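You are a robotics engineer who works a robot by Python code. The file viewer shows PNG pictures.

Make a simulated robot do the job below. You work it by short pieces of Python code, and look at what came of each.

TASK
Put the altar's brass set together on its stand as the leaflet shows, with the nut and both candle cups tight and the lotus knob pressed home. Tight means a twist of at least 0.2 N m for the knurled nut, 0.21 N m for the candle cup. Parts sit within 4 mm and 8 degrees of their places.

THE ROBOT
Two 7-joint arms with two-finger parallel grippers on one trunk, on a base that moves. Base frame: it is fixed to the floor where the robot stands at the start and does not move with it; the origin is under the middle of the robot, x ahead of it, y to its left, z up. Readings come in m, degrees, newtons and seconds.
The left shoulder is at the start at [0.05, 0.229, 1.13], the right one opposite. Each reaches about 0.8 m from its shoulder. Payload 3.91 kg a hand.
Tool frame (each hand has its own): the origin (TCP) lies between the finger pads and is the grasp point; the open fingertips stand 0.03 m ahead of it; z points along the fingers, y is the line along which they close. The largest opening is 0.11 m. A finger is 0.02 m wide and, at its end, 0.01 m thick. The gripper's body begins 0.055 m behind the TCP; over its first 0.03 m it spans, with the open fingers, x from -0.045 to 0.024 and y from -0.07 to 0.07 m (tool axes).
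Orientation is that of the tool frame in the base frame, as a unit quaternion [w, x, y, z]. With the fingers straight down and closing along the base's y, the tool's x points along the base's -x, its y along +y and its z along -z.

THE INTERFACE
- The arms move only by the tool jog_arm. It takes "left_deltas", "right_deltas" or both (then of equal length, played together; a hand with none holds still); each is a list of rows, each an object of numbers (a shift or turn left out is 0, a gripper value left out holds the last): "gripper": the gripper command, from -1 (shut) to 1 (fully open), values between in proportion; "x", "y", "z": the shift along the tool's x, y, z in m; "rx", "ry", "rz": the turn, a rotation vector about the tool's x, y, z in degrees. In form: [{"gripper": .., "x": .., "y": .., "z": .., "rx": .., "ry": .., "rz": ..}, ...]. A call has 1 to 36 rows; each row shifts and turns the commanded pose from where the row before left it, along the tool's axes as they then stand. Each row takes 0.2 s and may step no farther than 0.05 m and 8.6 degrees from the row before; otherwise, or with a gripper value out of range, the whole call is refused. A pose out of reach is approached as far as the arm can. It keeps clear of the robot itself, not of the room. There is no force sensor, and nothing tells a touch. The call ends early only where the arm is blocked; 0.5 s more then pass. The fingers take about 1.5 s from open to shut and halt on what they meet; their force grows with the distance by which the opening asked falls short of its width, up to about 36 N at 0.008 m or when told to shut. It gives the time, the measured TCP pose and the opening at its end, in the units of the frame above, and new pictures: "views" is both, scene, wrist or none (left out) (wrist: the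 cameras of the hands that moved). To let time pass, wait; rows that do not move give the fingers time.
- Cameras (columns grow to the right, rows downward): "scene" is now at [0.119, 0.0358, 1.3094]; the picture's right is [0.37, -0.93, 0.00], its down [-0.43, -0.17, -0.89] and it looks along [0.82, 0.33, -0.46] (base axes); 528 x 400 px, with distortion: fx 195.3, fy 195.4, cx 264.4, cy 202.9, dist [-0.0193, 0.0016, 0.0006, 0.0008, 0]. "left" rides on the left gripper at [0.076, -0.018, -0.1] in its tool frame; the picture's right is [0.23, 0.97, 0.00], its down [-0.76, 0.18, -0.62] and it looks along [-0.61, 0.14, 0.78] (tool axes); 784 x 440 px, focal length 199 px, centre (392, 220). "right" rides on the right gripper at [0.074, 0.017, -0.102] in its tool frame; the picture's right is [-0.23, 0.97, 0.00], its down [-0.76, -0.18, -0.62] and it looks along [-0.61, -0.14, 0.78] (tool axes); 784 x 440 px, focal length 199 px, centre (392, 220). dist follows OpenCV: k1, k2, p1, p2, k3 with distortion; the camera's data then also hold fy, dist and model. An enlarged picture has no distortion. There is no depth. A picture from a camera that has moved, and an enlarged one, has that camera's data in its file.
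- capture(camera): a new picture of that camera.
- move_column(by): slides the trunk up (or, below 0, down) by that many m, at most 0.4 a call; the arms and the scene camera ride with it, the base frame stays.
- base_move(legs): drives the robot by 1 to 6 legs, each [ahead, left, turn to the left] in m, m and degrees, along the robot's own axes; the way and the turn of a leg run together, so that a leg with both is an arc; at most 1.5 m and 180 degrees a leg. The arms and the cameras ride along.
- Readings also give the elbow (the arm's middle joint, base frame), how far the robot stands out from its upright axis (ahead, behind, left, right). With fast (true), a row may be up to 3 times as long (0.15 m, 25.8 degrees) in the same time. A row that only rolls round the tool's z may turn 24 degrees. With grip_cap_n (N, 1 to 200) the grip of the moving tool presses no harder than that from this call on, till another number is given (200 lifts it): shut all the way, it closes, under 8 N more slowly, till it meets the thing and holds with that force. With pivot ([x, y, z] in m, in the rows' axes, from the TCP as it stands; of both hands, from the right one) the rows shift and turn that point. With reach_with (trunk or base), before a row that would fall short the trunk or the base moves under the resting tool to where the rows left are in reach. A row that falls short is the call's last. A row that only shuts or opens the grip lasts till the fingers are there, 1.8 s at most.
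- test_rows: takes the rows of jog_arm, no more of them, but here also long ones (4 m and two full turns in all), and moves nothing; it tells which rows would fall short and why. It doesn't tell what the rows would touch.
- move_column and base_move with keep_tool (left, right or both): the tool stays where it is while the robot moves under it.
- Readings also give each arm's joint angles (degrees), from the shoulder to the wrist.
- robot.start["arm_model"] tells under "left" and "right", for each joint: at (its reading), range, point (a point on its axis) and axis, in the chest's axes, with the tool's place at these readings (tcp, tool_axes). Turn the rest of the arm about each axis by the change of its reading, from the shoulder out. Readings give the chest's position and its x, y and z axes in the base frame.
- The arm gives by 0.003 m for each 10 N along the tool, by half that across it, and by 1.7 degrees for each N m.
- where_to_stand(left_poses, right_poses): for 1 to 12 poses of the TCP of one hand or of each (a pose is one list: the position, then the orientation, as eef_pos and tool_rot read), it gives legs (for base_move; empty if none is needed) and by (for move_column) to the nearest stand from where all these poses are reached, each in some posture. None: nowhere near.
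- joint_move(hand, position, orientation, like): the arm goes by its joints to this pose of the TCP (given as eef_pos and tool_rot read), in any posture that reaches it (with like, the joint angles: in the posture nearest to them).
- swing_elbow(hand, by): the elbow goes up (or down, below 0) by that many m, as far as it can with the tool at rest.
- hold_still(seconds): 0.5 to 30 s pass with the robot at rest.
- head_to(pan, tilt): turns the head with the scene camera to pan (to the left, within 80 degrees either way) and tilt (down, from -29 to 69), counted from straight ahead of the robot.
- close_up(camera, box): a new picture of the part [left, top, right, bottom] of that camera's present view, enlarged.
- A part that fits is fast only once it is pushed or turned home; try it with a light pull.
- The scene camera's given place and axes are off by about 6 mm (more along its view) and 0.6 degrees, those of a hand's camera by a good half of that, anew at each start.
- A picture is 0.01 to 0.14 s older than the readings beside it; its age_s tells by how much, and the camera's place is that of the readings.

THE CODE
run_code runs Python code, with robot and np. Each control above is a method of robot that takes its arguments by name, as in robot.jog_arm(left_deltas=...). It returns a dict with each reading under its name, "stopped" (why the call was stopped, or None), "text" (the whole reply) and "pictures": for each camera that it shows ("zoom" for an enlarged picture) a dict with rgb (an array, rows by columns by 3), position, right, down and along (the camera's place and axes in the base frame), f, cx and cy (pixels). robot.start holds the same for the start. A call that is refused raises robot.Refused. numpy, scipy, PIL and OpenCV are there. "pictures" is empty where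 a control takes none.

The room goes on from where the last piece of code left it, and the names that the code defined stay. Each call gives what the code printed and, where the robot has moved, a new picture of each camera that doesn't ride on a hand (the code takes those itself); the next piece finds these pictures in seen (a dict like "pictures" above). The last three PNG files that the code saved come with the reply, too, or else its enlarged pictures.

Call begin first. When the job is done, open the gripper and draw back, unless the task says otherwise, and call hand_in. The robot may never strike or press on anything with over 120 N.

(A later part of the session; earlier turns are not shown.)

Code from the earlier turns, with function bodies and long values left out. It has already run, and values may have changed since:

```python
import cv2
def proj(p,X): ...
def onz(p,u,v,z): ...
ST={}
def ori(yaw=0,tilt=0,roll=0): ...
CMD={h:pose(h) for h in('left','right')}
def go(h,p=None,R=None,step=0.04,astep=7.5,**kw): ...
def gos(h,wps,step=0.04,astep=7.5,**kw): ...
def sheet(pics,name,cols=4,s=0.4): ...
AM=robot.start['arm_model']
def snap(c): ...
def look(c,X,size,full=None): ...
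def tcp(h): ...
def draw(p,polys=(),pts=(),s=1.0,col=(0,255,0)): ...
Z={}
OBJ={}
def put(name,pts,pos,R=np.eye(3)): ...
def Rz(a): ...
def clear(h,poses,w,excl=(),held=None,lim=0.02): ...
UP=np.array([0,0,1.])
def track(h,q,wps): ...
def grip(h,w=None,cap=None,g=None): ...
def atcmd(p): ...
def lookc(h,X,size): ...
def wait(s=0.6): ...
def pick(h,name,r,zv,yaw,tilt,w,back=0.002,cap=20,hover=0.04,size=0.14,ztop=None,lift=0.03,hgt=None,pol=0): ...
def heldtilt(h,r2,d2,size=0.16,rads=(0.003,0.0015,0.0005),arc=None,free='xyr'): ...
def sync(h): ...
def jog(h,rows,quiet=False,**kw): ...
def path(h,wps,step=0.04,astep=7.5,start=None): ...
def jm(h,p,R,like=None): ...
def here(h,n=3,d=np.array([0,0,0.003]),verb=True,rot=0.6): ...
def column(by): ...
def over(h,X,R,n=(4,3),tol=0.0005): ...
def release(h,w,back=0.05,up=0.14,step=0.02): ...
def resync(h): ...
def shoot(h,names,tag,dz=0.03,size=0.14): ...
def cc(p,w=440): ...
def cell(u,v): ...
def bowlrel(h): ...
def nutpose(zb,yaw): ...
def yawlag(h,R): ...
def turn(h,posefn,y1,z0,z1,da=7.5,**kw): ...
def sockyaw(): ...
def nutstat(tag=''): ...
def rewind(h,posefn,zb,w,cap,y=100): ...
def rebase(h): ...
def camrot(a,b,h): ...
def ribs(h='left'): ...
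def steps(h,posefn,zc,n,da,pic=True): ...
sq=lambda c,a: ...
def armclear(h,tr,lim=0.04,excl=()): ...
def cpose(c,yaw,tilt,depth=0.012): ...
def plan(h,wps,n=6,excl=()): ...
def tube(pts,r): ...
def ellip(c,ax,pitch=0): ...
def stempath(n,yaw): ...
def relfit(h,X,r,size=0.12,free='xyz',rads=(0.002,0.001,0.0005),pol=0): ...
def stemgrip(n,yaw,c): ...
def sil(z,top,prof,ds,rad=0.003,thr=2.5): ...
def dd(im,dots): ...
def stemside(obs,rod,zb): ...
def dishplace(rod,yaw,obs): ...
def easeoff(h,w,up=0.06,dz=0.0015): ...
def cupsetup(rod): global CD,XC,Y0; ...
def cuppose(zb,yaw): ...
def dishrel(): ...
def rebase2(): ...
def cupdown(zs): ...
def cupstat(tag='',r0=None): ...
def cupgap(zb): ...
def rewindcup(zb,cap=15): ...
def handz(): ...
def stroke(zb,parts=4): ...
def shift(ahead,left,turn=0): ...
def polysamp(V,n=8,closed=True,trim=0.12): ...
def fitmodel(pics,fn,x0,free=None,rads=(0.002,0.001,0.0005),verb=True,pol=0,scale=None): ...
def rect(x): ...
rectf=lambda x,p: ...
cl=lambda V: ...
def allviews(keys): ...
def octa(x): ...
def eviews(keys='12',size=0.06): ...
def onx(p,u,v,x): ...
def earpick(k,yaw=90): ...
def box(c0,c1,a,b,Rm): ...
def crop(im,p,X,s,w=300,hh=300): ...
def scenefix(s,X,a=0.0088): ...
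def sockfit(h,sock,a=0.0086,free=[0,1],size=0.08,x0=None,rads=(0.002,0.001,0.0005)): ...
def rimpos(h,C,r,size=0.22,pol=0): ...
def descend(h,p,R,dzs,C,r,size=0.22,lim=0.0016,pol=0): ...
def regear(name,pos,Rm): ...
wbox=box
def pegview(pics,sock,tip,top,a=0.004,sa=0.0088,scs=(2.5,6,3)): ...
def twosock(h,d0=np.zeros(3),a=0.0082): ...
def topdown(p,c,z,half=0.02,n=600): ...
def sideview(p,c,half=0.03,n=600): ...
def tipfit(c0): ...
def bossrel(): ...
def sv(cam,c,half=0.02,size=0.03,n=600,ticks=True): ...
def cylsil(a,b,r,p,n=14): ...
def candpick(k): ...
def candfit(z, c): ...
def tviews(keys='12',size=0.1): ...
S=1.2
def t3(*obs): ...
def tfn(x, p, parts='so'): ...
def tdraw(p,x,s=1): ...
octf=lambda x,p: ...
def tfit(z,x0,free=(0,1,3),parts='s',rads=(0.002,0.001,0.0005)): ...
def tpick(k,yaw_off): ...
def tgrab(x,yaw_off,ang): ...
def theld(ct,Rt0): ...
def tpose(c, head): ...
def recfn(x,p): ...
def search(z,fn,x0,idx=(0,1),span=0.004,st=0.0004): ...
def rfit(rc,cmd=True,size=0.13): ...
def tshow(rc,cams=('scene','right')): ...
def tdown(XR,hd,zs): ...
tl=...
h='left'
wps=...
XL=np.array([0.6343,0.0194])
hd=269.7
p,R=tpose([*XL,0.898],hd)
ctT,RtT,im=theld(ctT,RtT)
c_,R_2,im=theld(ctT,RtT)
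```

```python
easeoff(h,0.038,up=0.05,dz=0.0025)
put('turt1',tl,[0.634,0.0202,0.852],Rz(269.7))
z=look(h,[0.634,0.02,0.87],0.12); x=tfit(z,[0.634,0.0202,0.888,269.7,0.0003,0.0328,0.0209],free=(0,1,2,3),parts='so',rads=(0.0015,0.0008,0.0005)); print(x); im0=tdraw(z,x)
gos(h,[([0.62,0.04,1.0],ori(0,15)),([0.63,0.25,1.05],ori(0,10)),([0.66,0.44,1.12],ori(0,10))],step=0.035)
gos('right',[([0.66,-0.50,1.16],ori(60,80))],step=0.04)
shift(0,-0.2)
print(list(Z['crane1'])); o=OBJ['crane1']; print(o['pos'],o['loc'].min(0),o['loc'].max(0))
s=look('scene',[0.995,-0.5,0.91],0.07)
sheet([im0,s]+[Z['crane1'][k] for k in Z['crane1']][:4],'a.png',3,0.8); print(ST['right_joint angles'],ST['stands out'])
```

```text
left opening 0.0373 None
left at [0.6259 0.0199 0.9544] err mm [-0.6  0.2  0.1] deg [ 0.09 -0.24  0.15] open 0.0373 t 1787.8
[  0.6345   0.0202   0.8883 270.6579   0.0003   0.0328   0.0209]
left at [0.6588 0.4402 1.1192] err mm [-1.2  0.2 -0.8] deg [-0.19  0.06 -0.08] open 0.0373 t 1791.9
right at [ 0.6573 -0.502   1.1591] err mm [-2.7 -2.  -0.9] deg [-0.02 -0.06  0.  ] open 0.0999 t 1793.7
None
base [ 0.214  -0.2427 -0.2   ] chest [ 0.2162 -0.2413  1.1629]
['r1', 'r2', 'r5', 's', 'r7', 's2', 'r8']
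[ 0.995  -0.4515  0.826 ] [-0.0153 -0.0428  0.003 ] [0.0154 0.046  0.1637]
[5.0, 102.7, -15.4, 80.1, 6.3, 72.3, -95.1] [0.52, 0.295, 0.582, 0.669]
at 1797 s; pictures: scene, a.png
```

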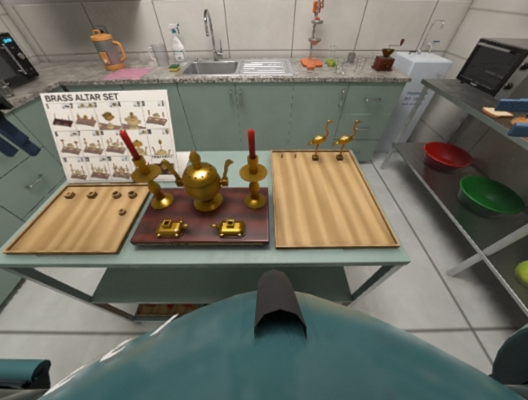

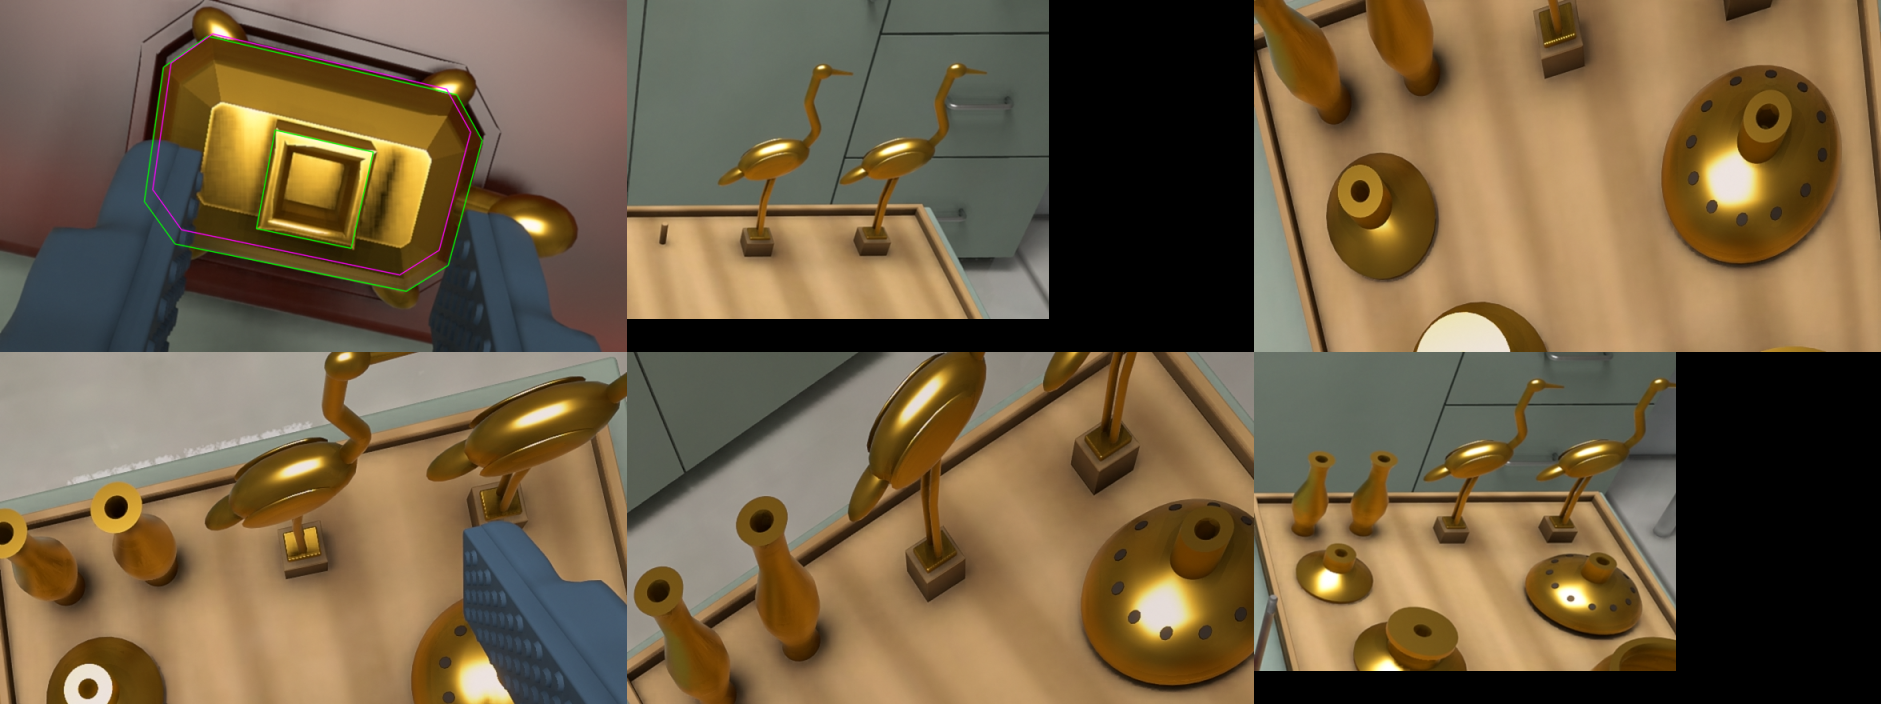

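```python
h='right'
CR={'1':np.array([0.995,-0.4515]),'2':np.array([0.995,-0.5517])}
for k in '12':
  for tilt in (60,70,75):
    pg,Rg=cpose([*CR[k],0.870],0,tilt,0.013)
    print(k,tilt,np.round(pg,3),clear(h,[(pg,Rg)],0.02,lim=0.025))
```

```text
1 60 [ 0.98  -0.452  0.878] {'fing-crane1': np.float64(7.4), 'fing-cholders': np.float64(14.9)}
1 70 [ 0.979 -0.452  0.876] {'fing-crane1': np.float64(7.4), 'fing-cholders': np.float64(16.2)}
1 75 [ 0.979 -0.452  0.874] {'fing-crane1': np.float64(7.4), 'fing-cholders': np.float64(17.1), 'body-table': np.float64(19.5)}
2 60 [ 0.98  -0.552  0.878] {'fing-crane2': np.float64(7.4), 'fing-cholders': np.float64(14.9)}
2 70 [ 0.979 -0.552  0.876] {'fing-crane2': np.float64(7.4), 'fing-cholders': np.float64(16.2), 'body-rims': np.float64(18.4)}
2 75 [ 0.979 -0.552  0.874] {'fing-crane2': np.float64(7.4), 'fing-cholders': np.float64(17.1), 'body-table': np.float64(19.4), 'body-rims': np.float64(11.3)}
at 1797 s; pictures: none, as the robot has not moved
```

```python
column(-0.06)
TC=68
pg,Rg=cpose([*CR['1'],0.870],0,TC,0.013); pg2,_=cpose([*CR['2'],0.870],0,TC,0.013)
pp,Rp=cpose([0.634,0.02,0.915],0,TC,0.013)
r=plan(h,[(pg+[-0.1,0,0.1],Rg),(pg+[-0.06,0,0.02],Rg),(pg,Rg),(pg+0.04*UP,Rg),(pg2+0.04*UP,Rg),(pg2,Rg),(pg+[-0.15,0,0.1],Rg),(np.array([0.65,-0.38,1.0]),Rg),(np.array([0.6,-0.3,0.98]),Rg),(pp+[-0.02,0,0.06],Rp),(pp,Rp)],n=6,excl=('crane1','crane2'))
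print(np.array(AM[h]['range']))
```

```text
chest [ 0.2158 -0.2419  1.1031] None
margin -128 [  71.   42.  -73.   95.   17.  -55. -112.] -> [  67.  -23.  -97.   70.    3. -103.  -84.] elbow z 0.99 {}
margin -134 [  76.   43.  -81.   95. -162.   54.   73.] -> [  77.  -23. -103.   70. -163.  102.  105.] elbow z 1.01 {}
margin -220 [ 39. -20.  16.  95. -10. -61. 160.] -> [ -1. -23. -54.  80. -74. -71. 172.] elbow z 0.82 {'table': 25, 'rims': 33}
[[ -66.  170.]
 [ -23.  147.]
 [-147.  147.]
 [   2.  144.]
 [-164.  164.]
 [-115.  115.]
 [-172.  172.]]
at 1798 s; pictures: scene
```

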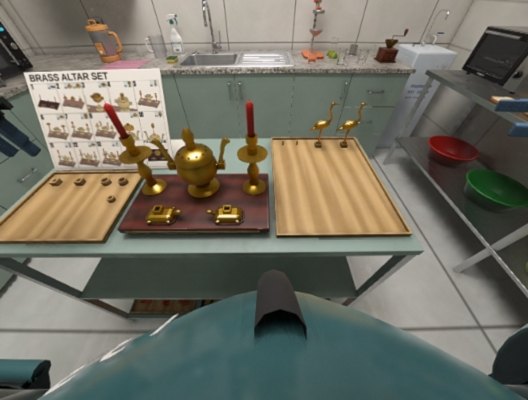

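```python
r=plan(h,[(pg+[-0.1,0,0.1],Rg),(pg+[-0.06,0,0.02],Rg),(pg,Rg),(pg+0.04*UP,Rg),(pg2+0.04*UP,Rg),(pg2,Rg),(pg+[-0.15,0,0.1],Rg),(np.array([0.72,-0.42,1.0]),Rg)],n=6,excl=('crane1','crane2'))
for q in r[:2]:
    for db in ([-0.12,0.30],[-0.15,0.36],[-0.2,0.40]):
        d=np.array([*db,0]); t=track(h,q[4][-1][1],[(np.array([0.72,-0.42,1.0]),Rg),(pp-d+0.08*UP,Rp),(pp-d,Rp)]); print(db,np.round(pp-d,3),round(min(a[0] for a in t)),np.round(t[-1][1]),np.round(t[-1][2]+d,2))
```

```text
margin 12 [  73.   43.  -77.   95.   17.  -55. -110.] -> [ 75.  53. -81. 132.  15. -80. -98.] elbow z 1.01 {}
margin 1 [ 39. -20.  16.  95. -10. -61. 160.] -> [ 17. -22.  -1. 132. -15. -80. 166.] elbow z 0.83 {'table': 25, 'rims': 33}
margin -15 [  80.   44.  -86.   95. -162.   53.   75.] -> [  75.   53.  -81.  132. -164.   80.   82.] elbow z 1.02 {}
[-0.12, 0.3] [ 0.738 -0.28   0.921] 12 [ 70.  24. -91. 113.   2. -89. -90.] [ 0.42 -0.28  1.  ]
[-0.15, 0.36] [ 0.768 -0.34   0.921] 12 [ 69.  34. -88. 113.   3. -79. -93.] [ 0.36 -0.27  1.01]
[-0.2, 0.4] [ 0.818 -0.38   0.921] 12 [ 70.  38. -85. 105.   5. -67. -96.] [ 0.31 -0.25  1.02]
[-0.12, 0.3] [ 0.738 -0.28   0.921] -47 [  4. -23. -18. 114. -37. -55. 172.] [ 0.18 -0.04  0.82]
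[-0.15, 0.36] [ 0.768 -0.34   0.921] -20 [ 11. -23.  -8. 113. -25. -57. 172.] [0.19 0.01 0.83]
[-0.2, 0.4] [ 0.818 -0.38   0.921] -1 [ 20. -23.   1. 105. -17. -56. 171.] [0.18 0.05 0.84]
at 1798 s; pictures: none, as the robot has not moved
```

```python
go(h,[0.72,-0.62,1.18],ori(30,75),step=0.04)
jm(h,[0.78,-0.55,1.16],Rg,[70,60,-75,100,15,-55,-110]); grip(h,0.04)
gos(h,[([0.85,-0.46,0.98],Rg),(pg+[-0.075,0,0.015],Rg)],step=0.03); resync(h); wait(); print(ST['right_elbow'])
f=snap(h); cv1=look(h,[*CR['1'],0.88],0.14,f); cv2_=look(h,[*CR['2'],0.89],0.14,f); s=look('scene',[*CR['1'],0.905],0.04)
sheet([cv1,cv2_,s,f],'a.png',2,1.2)
```

```text
right at [ 0.7196 -0.6195  1.1786] err mm [-0.4  0.5 -1.4] deg [0.01 0.31 0.2 ] open 0.0999 t 1800.0
right jm [ 0.7805 -0.5499  1.1587] [ 0.5  0.1 -1.3] [0.04 0.   0.01] [78.7, 64.8, -55.6, 114.5, 45.8, -66.2, -130.8] None t 1804.3
right opening 0.0399 None
right at [ 0.904  -0.4488  0.8904] err mm [-0.3  2.7 -1. ] deg [0.11 0.09 0.34] open 0.0399 t 1809.0
right jm [ 0.9032 -0.452   0.8998] [-1.  -0.5 -1.6] [0.11 0.09 0.34] [58.6, 35.8, -68.0, 82.4, 5.5, -45.5, -111.6] None t 1809.8
[0.6541, -0.4666, 0.9878]
at 1810 s; pictures: scene, a.png
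```

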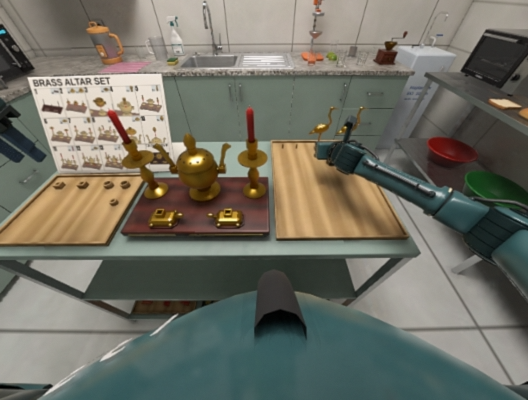

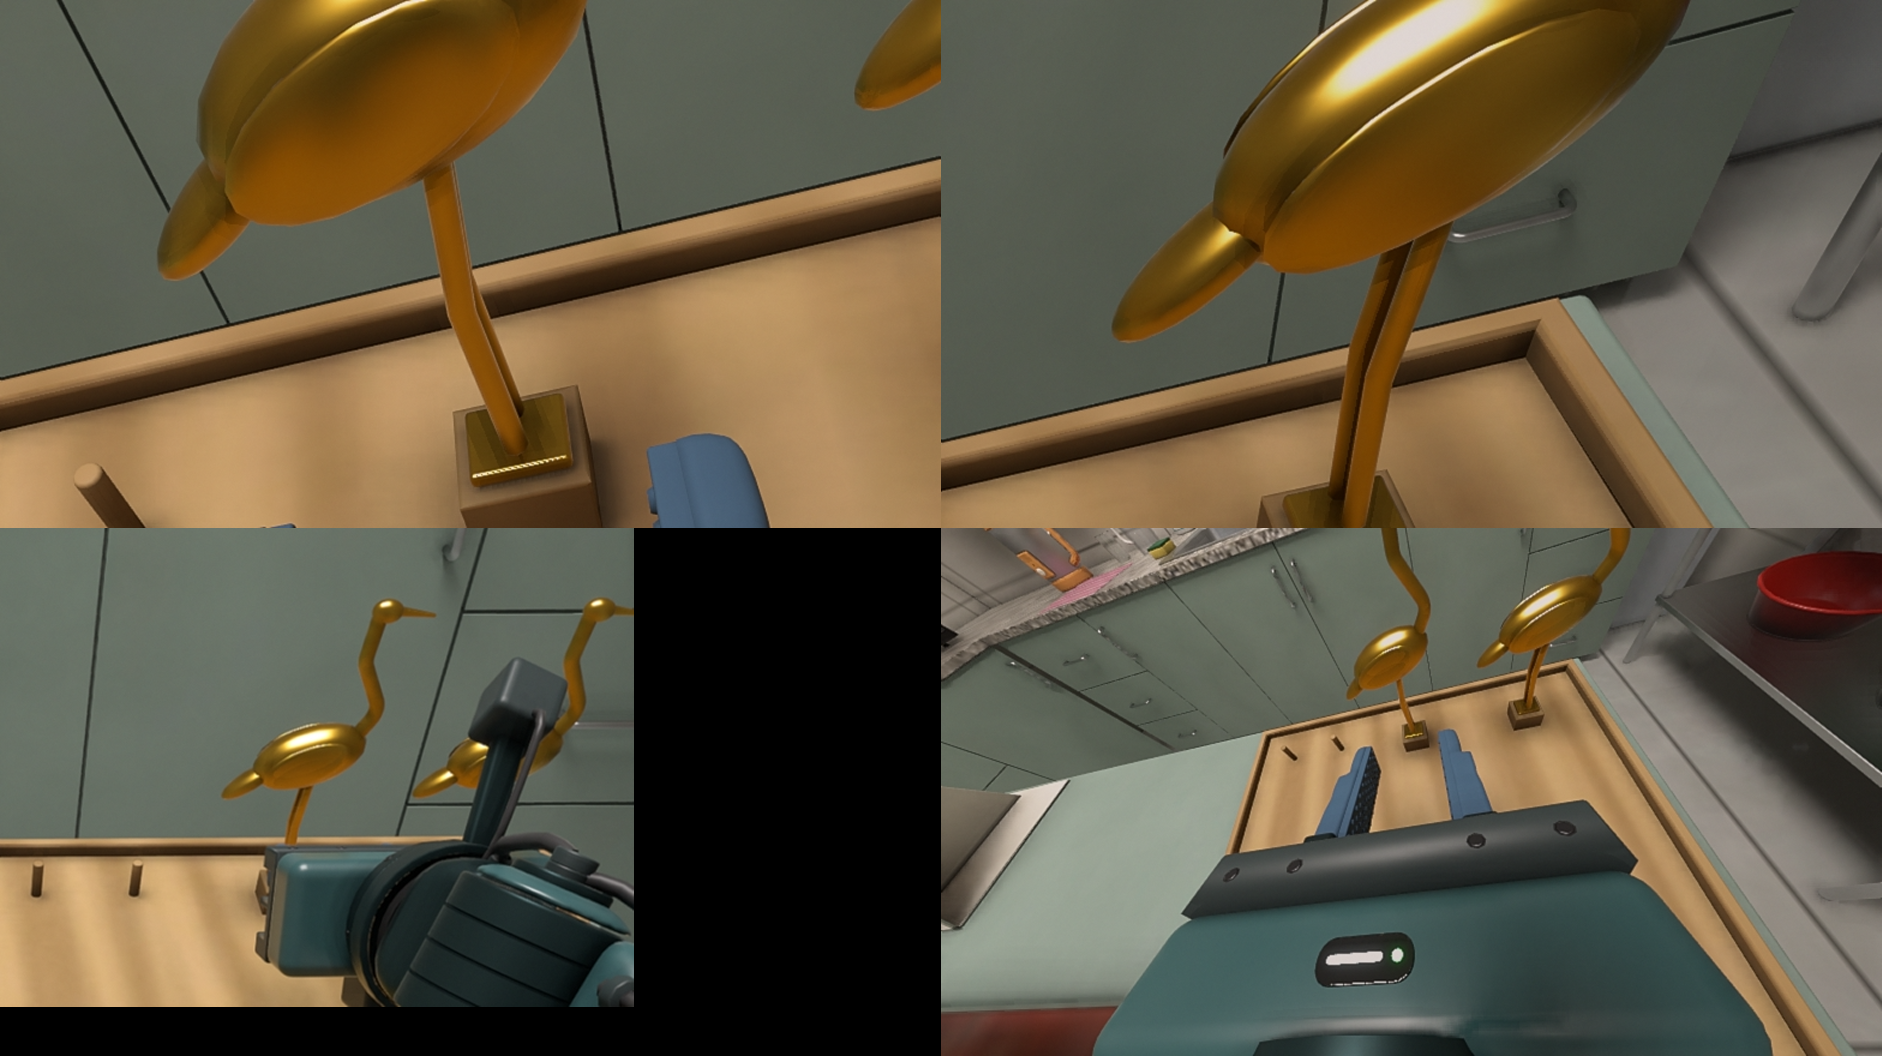

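```python
def planeview(p,c,u,v,half=0.03,n=600,gain=1.3,step=0.005):
    g=np.linspace(-half,half,n); X=np.array(c)+g[None,:,None]*np.array(u)-g[:,None,None]*np.array(v)
    uv=(proj(p,X.reshape(-1,3))-0.5).reshape(n,n,2).astype(np.float32)
    im=np.clip(cv2.remap(p['rgb'],uv[...,0],uv[...,1],cv2.INTER_CUBIC).astype(float)*gain,0,255).astype(np.uint8)
    for k in np.arange(-half,half+1e-6,step):
        a=int(round(n/2+k/half*n/2)); cv2.line(im,(a,0),(a,10),(0,255,0),1); cv2.line(im,(0,a),(10,a),(0,255,0),1)
    for a in range(0,n,12): cv2.line(im,(n//2,a),(n//2,a+3),(0,255,0),1); cv2.line(im,(a,n//2),(a+3,n//2),(0,255,0),1)
    return im
a1=look(h,[*CR['1'],0.86],0.14); 
go(h,CMD[h][0]+[0.01,0.05,0.02],Rg,step=0.02); wait(); a2=look(h,[*CR['1'],0.86],0.14)
go(h,CMD[h][0]+[0.0,-0.10,0.0],Rg,step=0.02); wait(); a3=look(h,[*CR['1'],0.86],0.14); b3=look(h,[*CR['2'],0.86],0.14)
sheet([a1,a2,a3,b3],'a.png',2,1.2)
```

```text
right at [ 0.9155 -0.4019  0.9187] err mm [ 1.3 -0.4 -2.7] deg [ 0.07 -0.    0.17] open 0.0399 t 1811.3
right at [ 0.914  -0.5023  0.9221] err mm [-0.2 -0.8  0.7] deg [0.11 0.09 0.34] open 0.0399 t 1813.3
at 1814 s; pictures: scene, a.png
```

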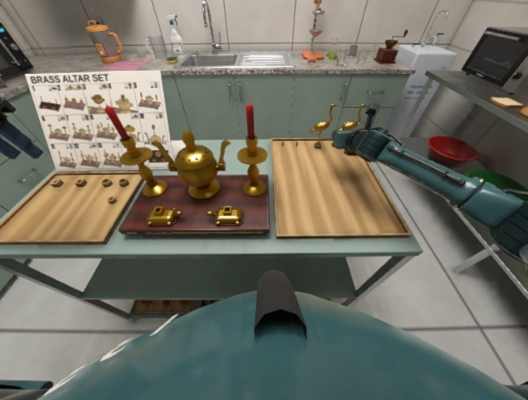

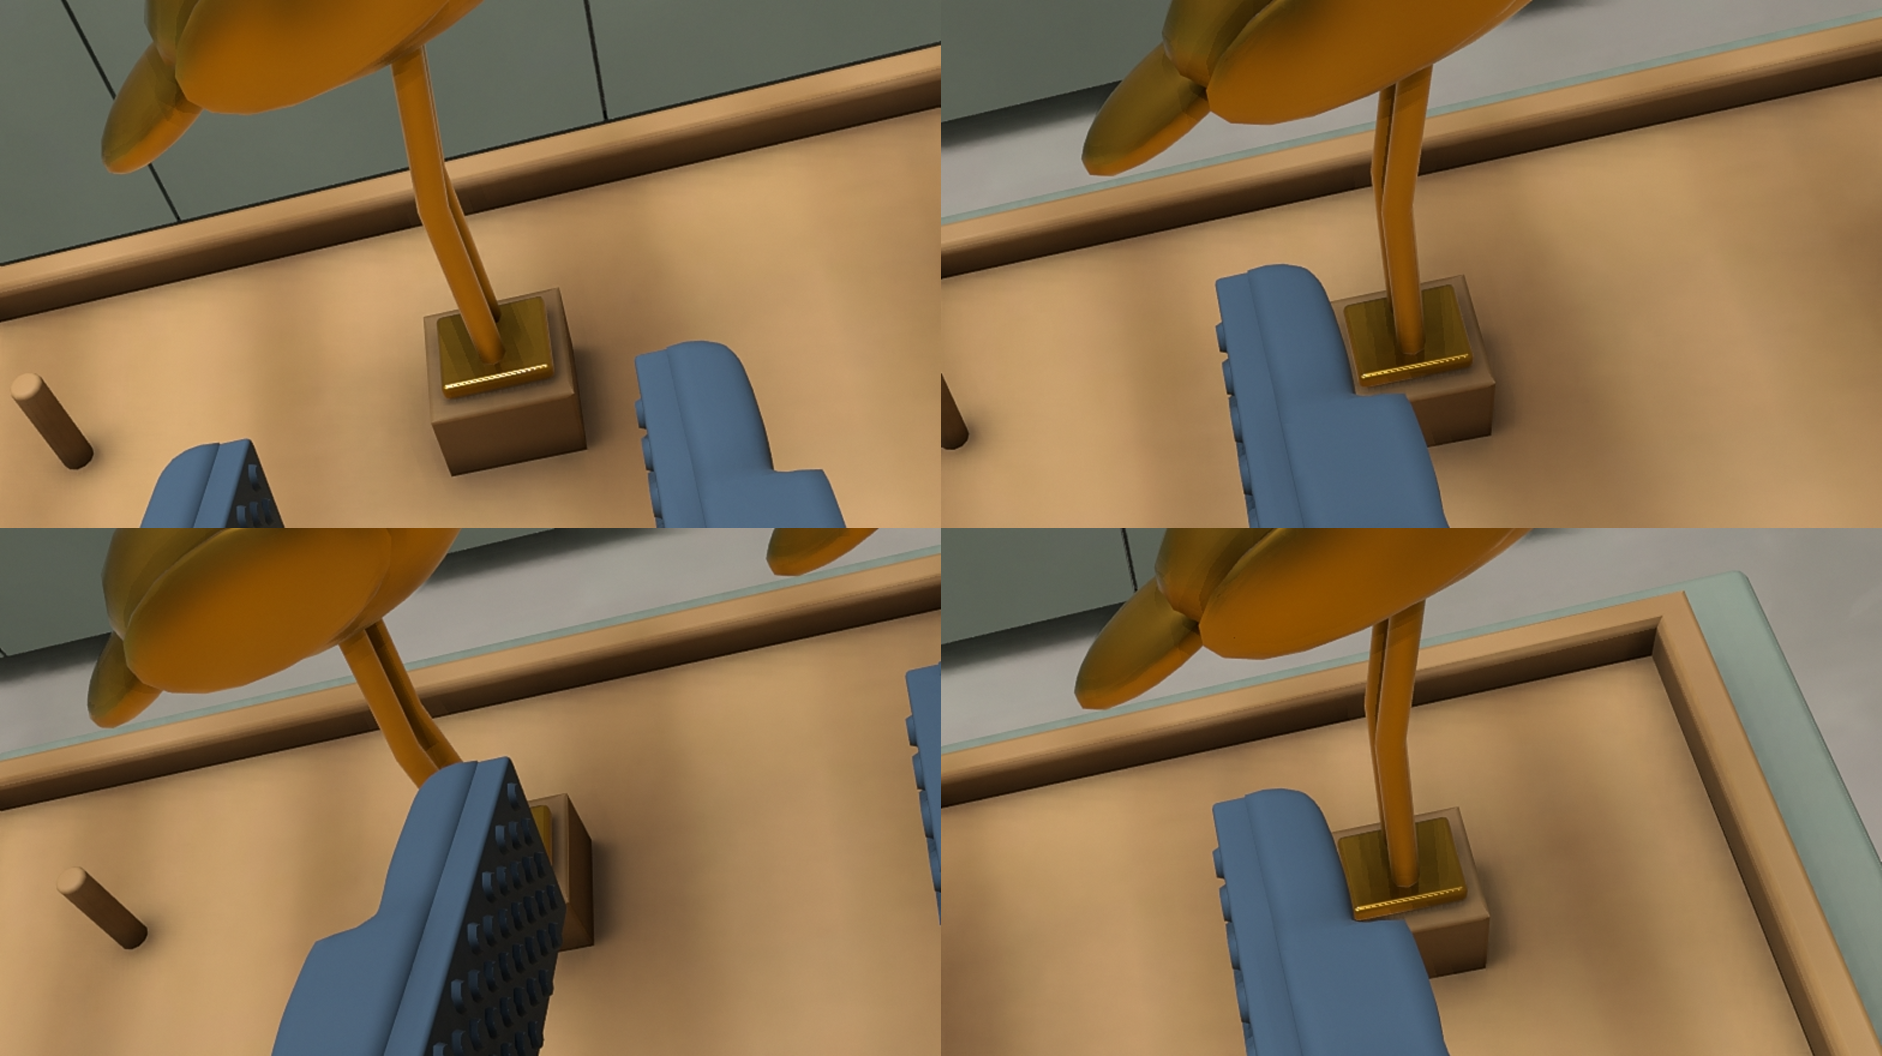

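```python
o2=lambda u,v:(u-941,v); o3=lambda u,v:(u,v-528); o4=lambda u,v:(u-941,v-528)
print('holder far right, near right, bottom near right')
t3((a1,559,288),(a2,*o2(1465,275)),(a3,*o3(567,794))); t3((a1,578,392),(a2,*o2(1495,383))); t3((a1,587,448),(a2,*o2(1491,434)),(a3,*o3(594,944)))
print('plate far right, far left, near left, near right (top)')
t3((a1,543,296),(a2,*o2(1452,285))); t3((a1,437,319),(a2,*o2(1344,306))); t3((a1,443,388),(a2,*o2(1360,378))); t3((a1,551,366),(a2,*o2(1471,355)))
print('near foot, knee, tail tip')
t3((a1,491,358),(a2,*o2(1409,346))); t3((a1,434,212),(a2,*o2(1399,212)),(a3,*o3(412,752))); t3((a1,112,168),(a2,*o2(1092,170)),(a3,*o3(100,722)))
print('crane 2 holder far right / near right', onz(b3,*np.array(o4(1459,807))/S,0.8415), onz(b3,*np.array(o4(1490,915))/S,0.8415), 'crane 1', onz(a2,*np.array(o2(1465,275))/S,0.8415))
sheet([planeview(cv1,[0.9905,-0.4515,0.872],[0,-1,0],UP,0.035,700),planeview(s,[0.995,-0.4515,0.915],[0,-1,0],UP,0.085,700,step=0.01)],'a.png',2,1.2)
```

```text
holder far right, near right, bottom near right
[ 1.0056 -0.4623  0.842 ] [0.6 0.6 0.3]
[ 0.9872 -0.463   0.8368] [0.3 0.3]
[ 0.9834 -0.4621  0.828 ] [0.7 0.6 0.3]
plate far right, far left, near left, near right (top)
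[ 1.005  -0.4599  0.8412] [0.4 0.4]
[ 1.0046 -0.4422  0.8419] [0.5 0.5]
[ 0.9898 -0.4421  0.8414] [0.4 0.4]
[ 0.9902 -0.4597  0.841 ] [0.5 0.5]
near foot, knee, tail tip
[ 0.9932 -0.4505  0.8425] [0.6 0.6]
[ 0.9911 -0.4489  0.8748] [0.6 0.4 0.2]
[ 0.9931 -0.409   0.8923] [0.7 0.7 0.3]
crane 2 holder far right / near right [ 1.0057 -0.5615  0.8415] [ 0.9831 -0.5615  0.8415] crane 1 [ 1.0068 -0.4624  0.8415]
at 1814 s; pictures: a.png
```

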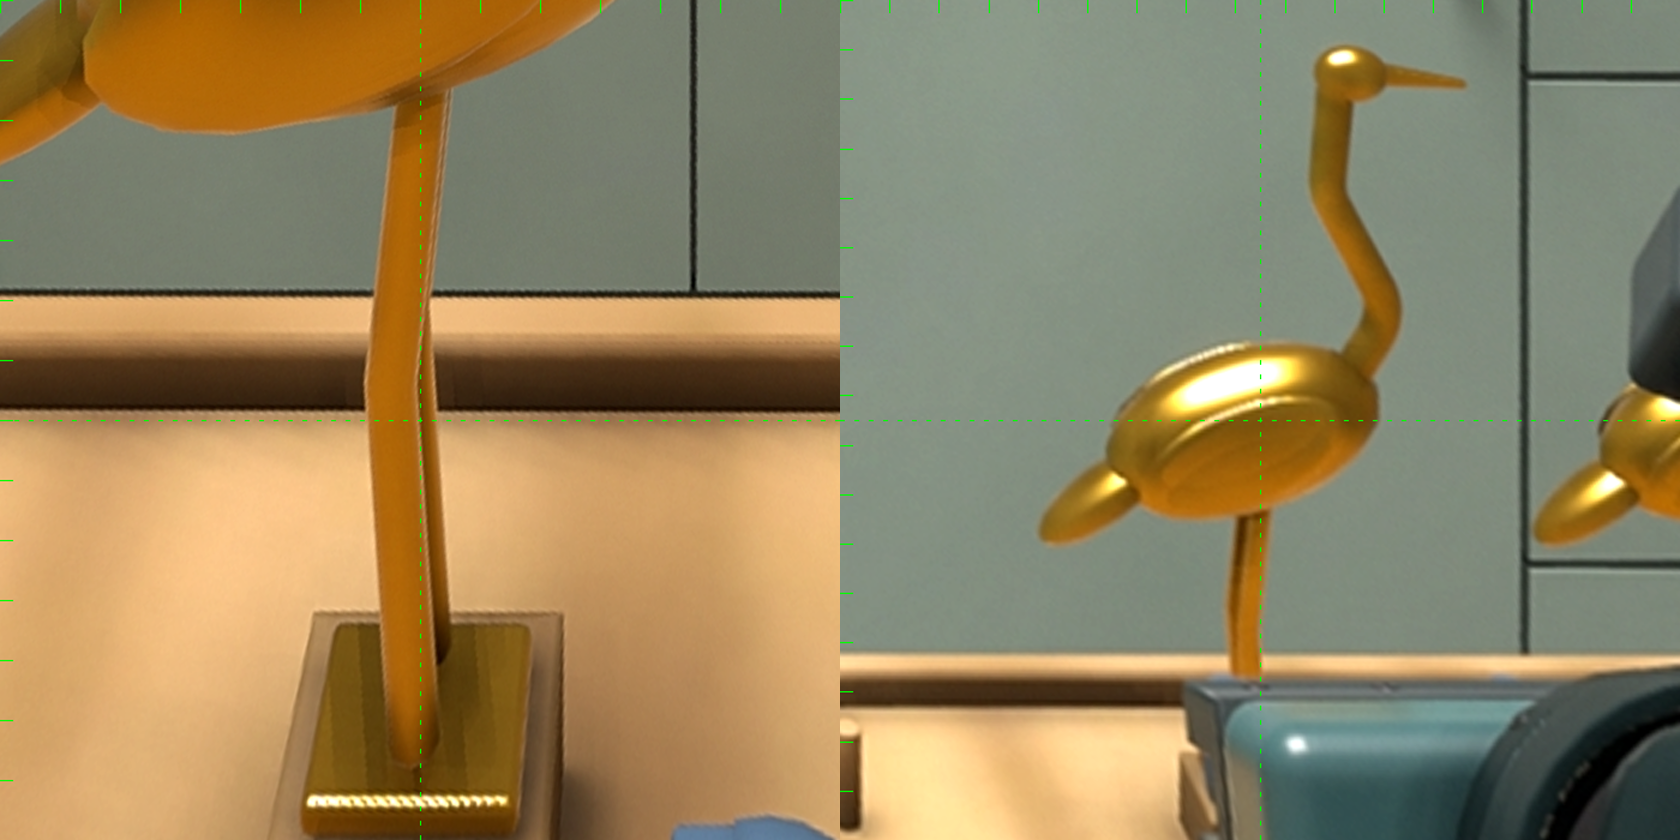

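```python
def holdfit(c,z=None,size=0.14):
    z=z or lookc(h,[*c,0.85],size); fn=lambda x,p:polysamp(rect([x[0],x[1],0.8415,0.0113,0.011,0.0]),10)
    x=search(z,fn,[c[0],c[1]],span=0.003,st=0.0003); x=fitmodel([z],fn,x,rads=(0.0006,0.0004)); return x,draw(z,[cl(rect([x[0],x[1],0.8415,0.0113,0.011,0.0]))])
def crapproach(k):
    c=CR[k].copy(); pg,Rg=cpose([c[0],c[1]+0.0018,0.874],0,TC,0.013); ax=Rg[:,2]
    go(h,pg-0.06*ax,Rg,step=0.02); resync(h); go(h,pg-0.05*ax,Rg,step=0.01,quiet=True); wait()
    x,im0=holdfit(c); pg,Rg=cpose([x[0],x[1]+0.0018,0.874],0,TC,0.013); grip(h,0.022)
    go(h,pg-0.025*ax,Rg,step=0.01); wait(); z=lookc(h,[*c,0.875],0.16)
    return x,pg,[im0,draw(z,[cl(rect([x[0],x[1],0.8415,0.0113,0.011,0.0])),np.array([[x[0]-0.0045,x[1],0.8445],[x[0]-0.0045,x[1]+0.0022,0.876],[x[0]-0.0045,x[1],0.9]])])]
xc,pg,ims=crapproach('1'); sheet(ims,'a.png',2,1.2)
```

```text
right at [ 0.9244 -0.4504  0.9036] err mm [ 0.8 -0.7  0.8] deg [ 0.07 -0.    0.17] open 0.0399 t 1814.9
right jm [ 0.9242 -0.4491  0.9141] [0.6 0.6 1.3] [ 0.07 -0.    0.17] [62.1, 33.7, -68.0, 78.3, 9.4, -44.7, -115.0] None t 1815.6
fit [ 0.9945 -0.4497] med 0.06 n 29
right opening 0.0238 None
right at [ 0.9557 -0.4478  0.8899] err mm [0.1 0.1 0.2] deg [0.11 0.09 0.34] open 0.0224 t 1818.9
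at 1819 s; pictures: scene, a.png
```

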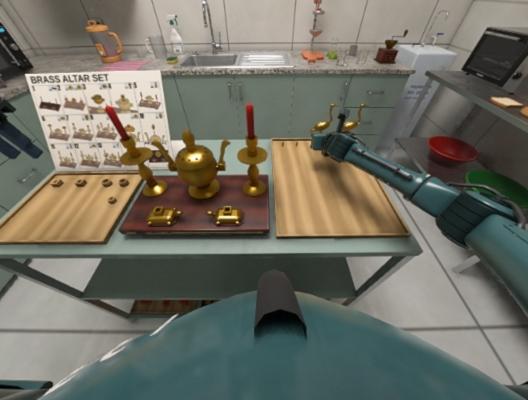

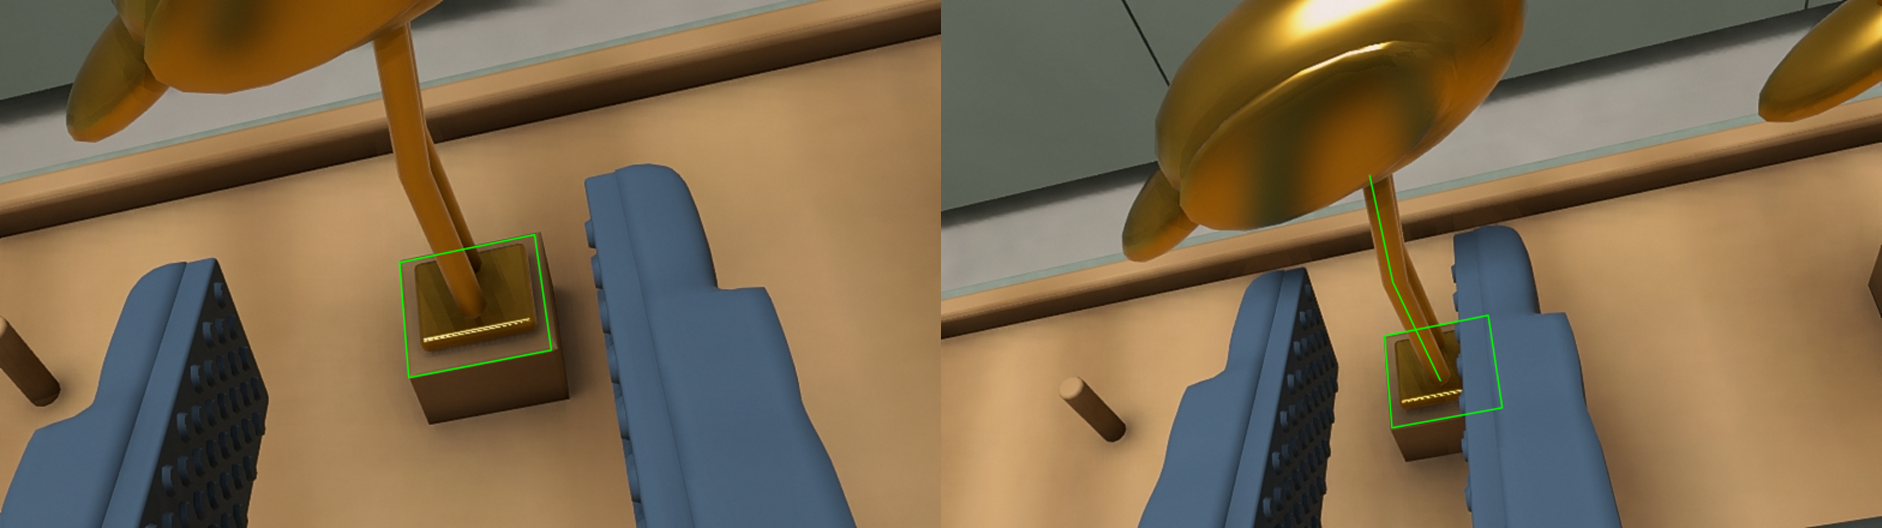

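```python
def crgrab(xc):
    xc=xc+[0,-0.0004]; pg,Rg=cpose([xc[0],xc[1]+0.0018,0.874],0,TC,0.013)
    go(h,pg,Rg,step=0.007); wait(); a=look(h,[*xc,0.90],0.22); t0,R0_=a['tcp']
    grip(h,g=-1,cap=30); wait(); b=look(h,[*xc,0.90],0.22)
    go(h,pg+0.016*UP,Rg,step=0.003); go(h,pg+0.045*UP,Rg,step=0.008); wait(); c=look(h,[*xc,0.945],0.22)
    return Rg.T@(np.array([*xc,0.8415])-pg),[a,b,c]
cB,ims=crgrab(xc); print(cB*1000)
sheet(ims+[look('scene',[*xc,0.93],0.05)],'a.png',2,1.2)
```

```text
right at [ 0.9791 -0.4466  0.8813] err mm [0.4 1.7 0.9] deg [ 0.07 -0.    0.17] open 0.0224 t 1820.6
right opening 0.005 None
right at [ 0.979  -0.4483  0.8961] err mm [ 0.3 -0.  -0.3] deg [0.15 0.15 0.07] open 0.005 t 1824.3
right at [ 0.9786 -0.4488  0.9251] err mm [-0.1 -0.5 -0.3] deg [0.07 0.26 0.02] open 0.005 t 1825.4
[-30.1335   1.8     29.1747]
at 1826 s; pictures: scene, a.png
```

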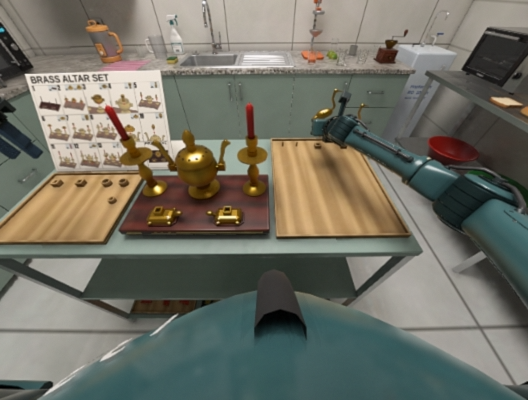

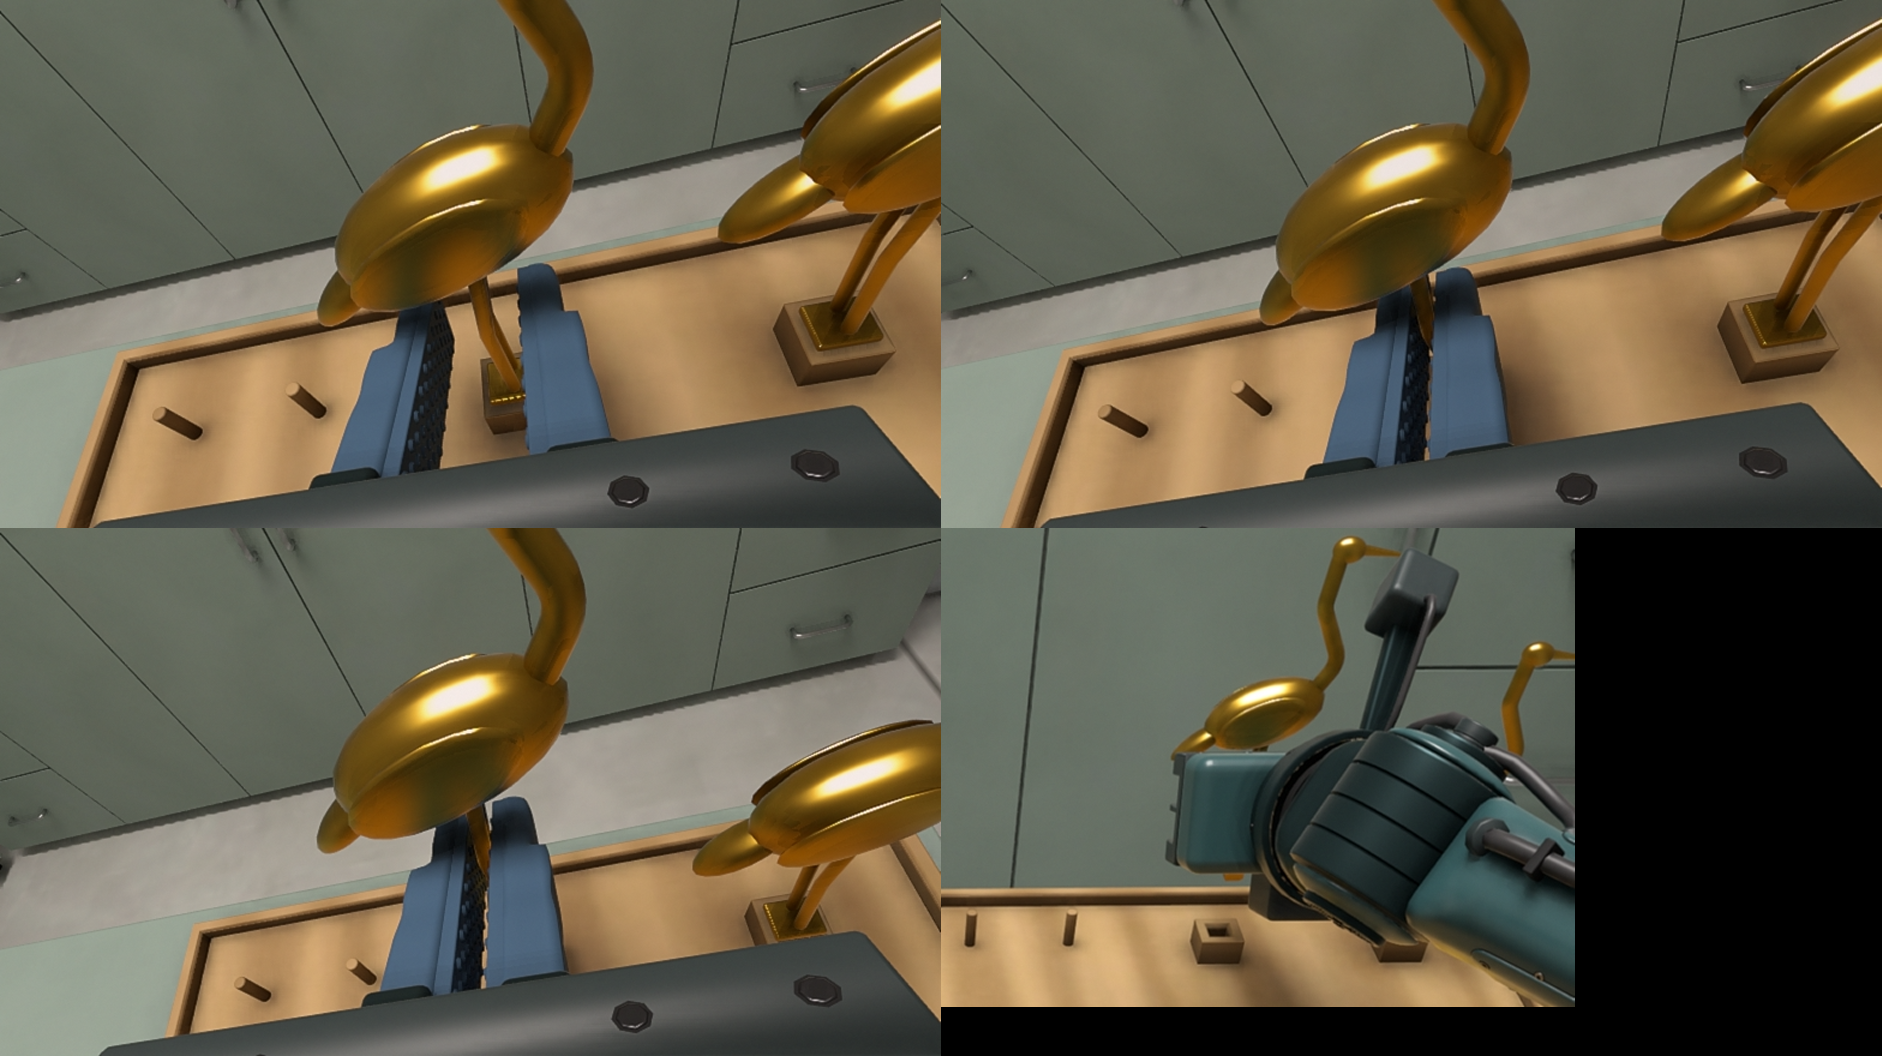

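```python
gos(h,[([0.90,-0.44,0.96],Rg),([0.745,-0.40,0.99],Rg)],step=0.025); wait()
ref0=snap(h)
shift(-0.15,0); shift(0,0.28)
print(tcp('right')[0],tcp('left')[0],ST['right_joint angles'],ST['left_joint angles'])
OB=[(np.array([0.60,0.36,1.0]),ori(-70,85)),(np.array([0.625,0.22,0.935]),ori(-88,86)),(np.array([0.55,0.17,0.95]),ori(-55,85))]
r=plan('left',OB,n=5)
```

```text
right at [ 0.7467 -0.4005  0.9892] err mm [ 1.7 -0.5 -0.8] deg [0.17 0.24 0.08] open 0.005 t 1828.7
None
base [ 0.0641 -0.2421 -0.5   ] chest [ 0.0664 -0.2409  1.1085]
None
base [ 0.07    0.0397 -0.5   ] chest [0.07   0.0395 1.1082]
[ 0.5984 -0.1204  0.9886] [0.5121 0.5235 1.0595] [61.5, 45.4, -67.8, 125.2, 9.7, -80.0, -107.2] [74.5, 73.6, -44.3, 89.5, -97.6, 110.9, 11.8]
margin 27 [ 69.  70. -78.  77.  -6.  63. -98.] -> [  46.   65.  -66.  117.   -6.    6. -108.] elbow z 1.01 {'rims': 39}
margin 27 [ 37.  60. -27.  77. -35.  69. -80.] -> [ 33.  61. -49. 117. -58.  10. -60.] elbow z 0.95 {}
margin 27 [ 34.  56. -19.  77. -41.  72. -77.] -> [ 28.  58. -43. 117. -67.  13. -52.] elbow z 0.94 {}
at 1835 s; pictures: scene
```

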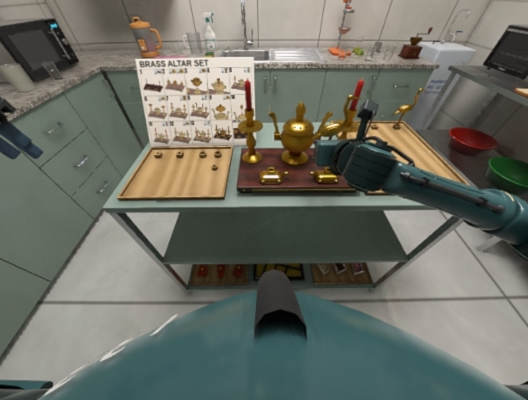

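```python
jm('left',[0.58,0.42,1.10],ori(-65,82),[69,70,-78,77,-6,63,-98]); grip('left',0.1)
gos('left',[OB[0],OB[1]],step=0.03); wait()
TS={'L':np.array([0.6342,0.0202,0.8883]),'R':np.array([0.6333,-0.1494,0.8883])}
go(h,[0.585,-0.03,0.975],Rg,step=0.02); resync(h); wait()
def tsock(cam,k,cmd=False,size=0.08,free=(0,1)):
    z=(lookc if cmd else look)(cam,TS[k],size); fn=lambda x,p:polysamp(rect([x[0],x[1],x[2],0.0092,0.0092,-0.3]),10)
    x=search(z,fn,TS[k],span=0.003,st=0.0003); x=fitmodel([z],fn,x,free=free,rads=(0.0006,0.0004)); return x,draw(z,[cl(rect([*x,0.0092,0.0092,-0.3]))]),z
xs,im,_=tsock(h,'L',cmd=True)
t,R=tcp(h); cw=t+R@cB
z=look('left',cw+0.01*UP,0.06); im2=draw(z,wbox(cw,cw-0.012*UP,0.005,0.005,np.eye(3))+wbox(cw,cw+0.003*UP,0.0075,0.00875,np.eye(3)))
sheet([im,im2,z,snap('left')],'a.png',2,1.2)
```

```text
left jm [0.5791 0.419  1.1002] [-0.9 -1.   0.2] [ 0.32  0.04 -0.1 ] [74.6, 78.0, -68.0, 78.1, -16.2, 67.0, -79.8] None t 1837.8
left opening 0.0997 None
left at [0.6272 0.2175 0.9333] err mm [ 2.2 -2.5 -1.7] deg [ 0.04 -0.2  -0.03] open 0.0997 t 1841.2
right at [ 0.5843 -0.0301  0.9746] err mm [-0.7 -0.1 -0.4] deg [ 0.05  0.32 -0.15] open 0.005 t 1843.3
right jm [ 0.5845 -0.0298  0.9853] [-0.5  0.2  0.3] [0.17 0.24 0.08] [63.5, 28.0, -72.3, 120.8, 4.1, -92.5, -105.4] None t 1843.9
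numpy/_core/fromnumeric.py:3860: RuntimeWarning: Mean of empty slice.
  return _methods._mean(a, axis=axis, dtype=dtype,
numpy/_core/_methods.py:144: RuntimeWarning: invalid value encountered in scalar divide
  ret = ret.dtype.type(ret / rcount)
fit [1657.4478   -9.1762    0.8883] med nan n 0
at 1844 s; pictures: scene, a.png
```

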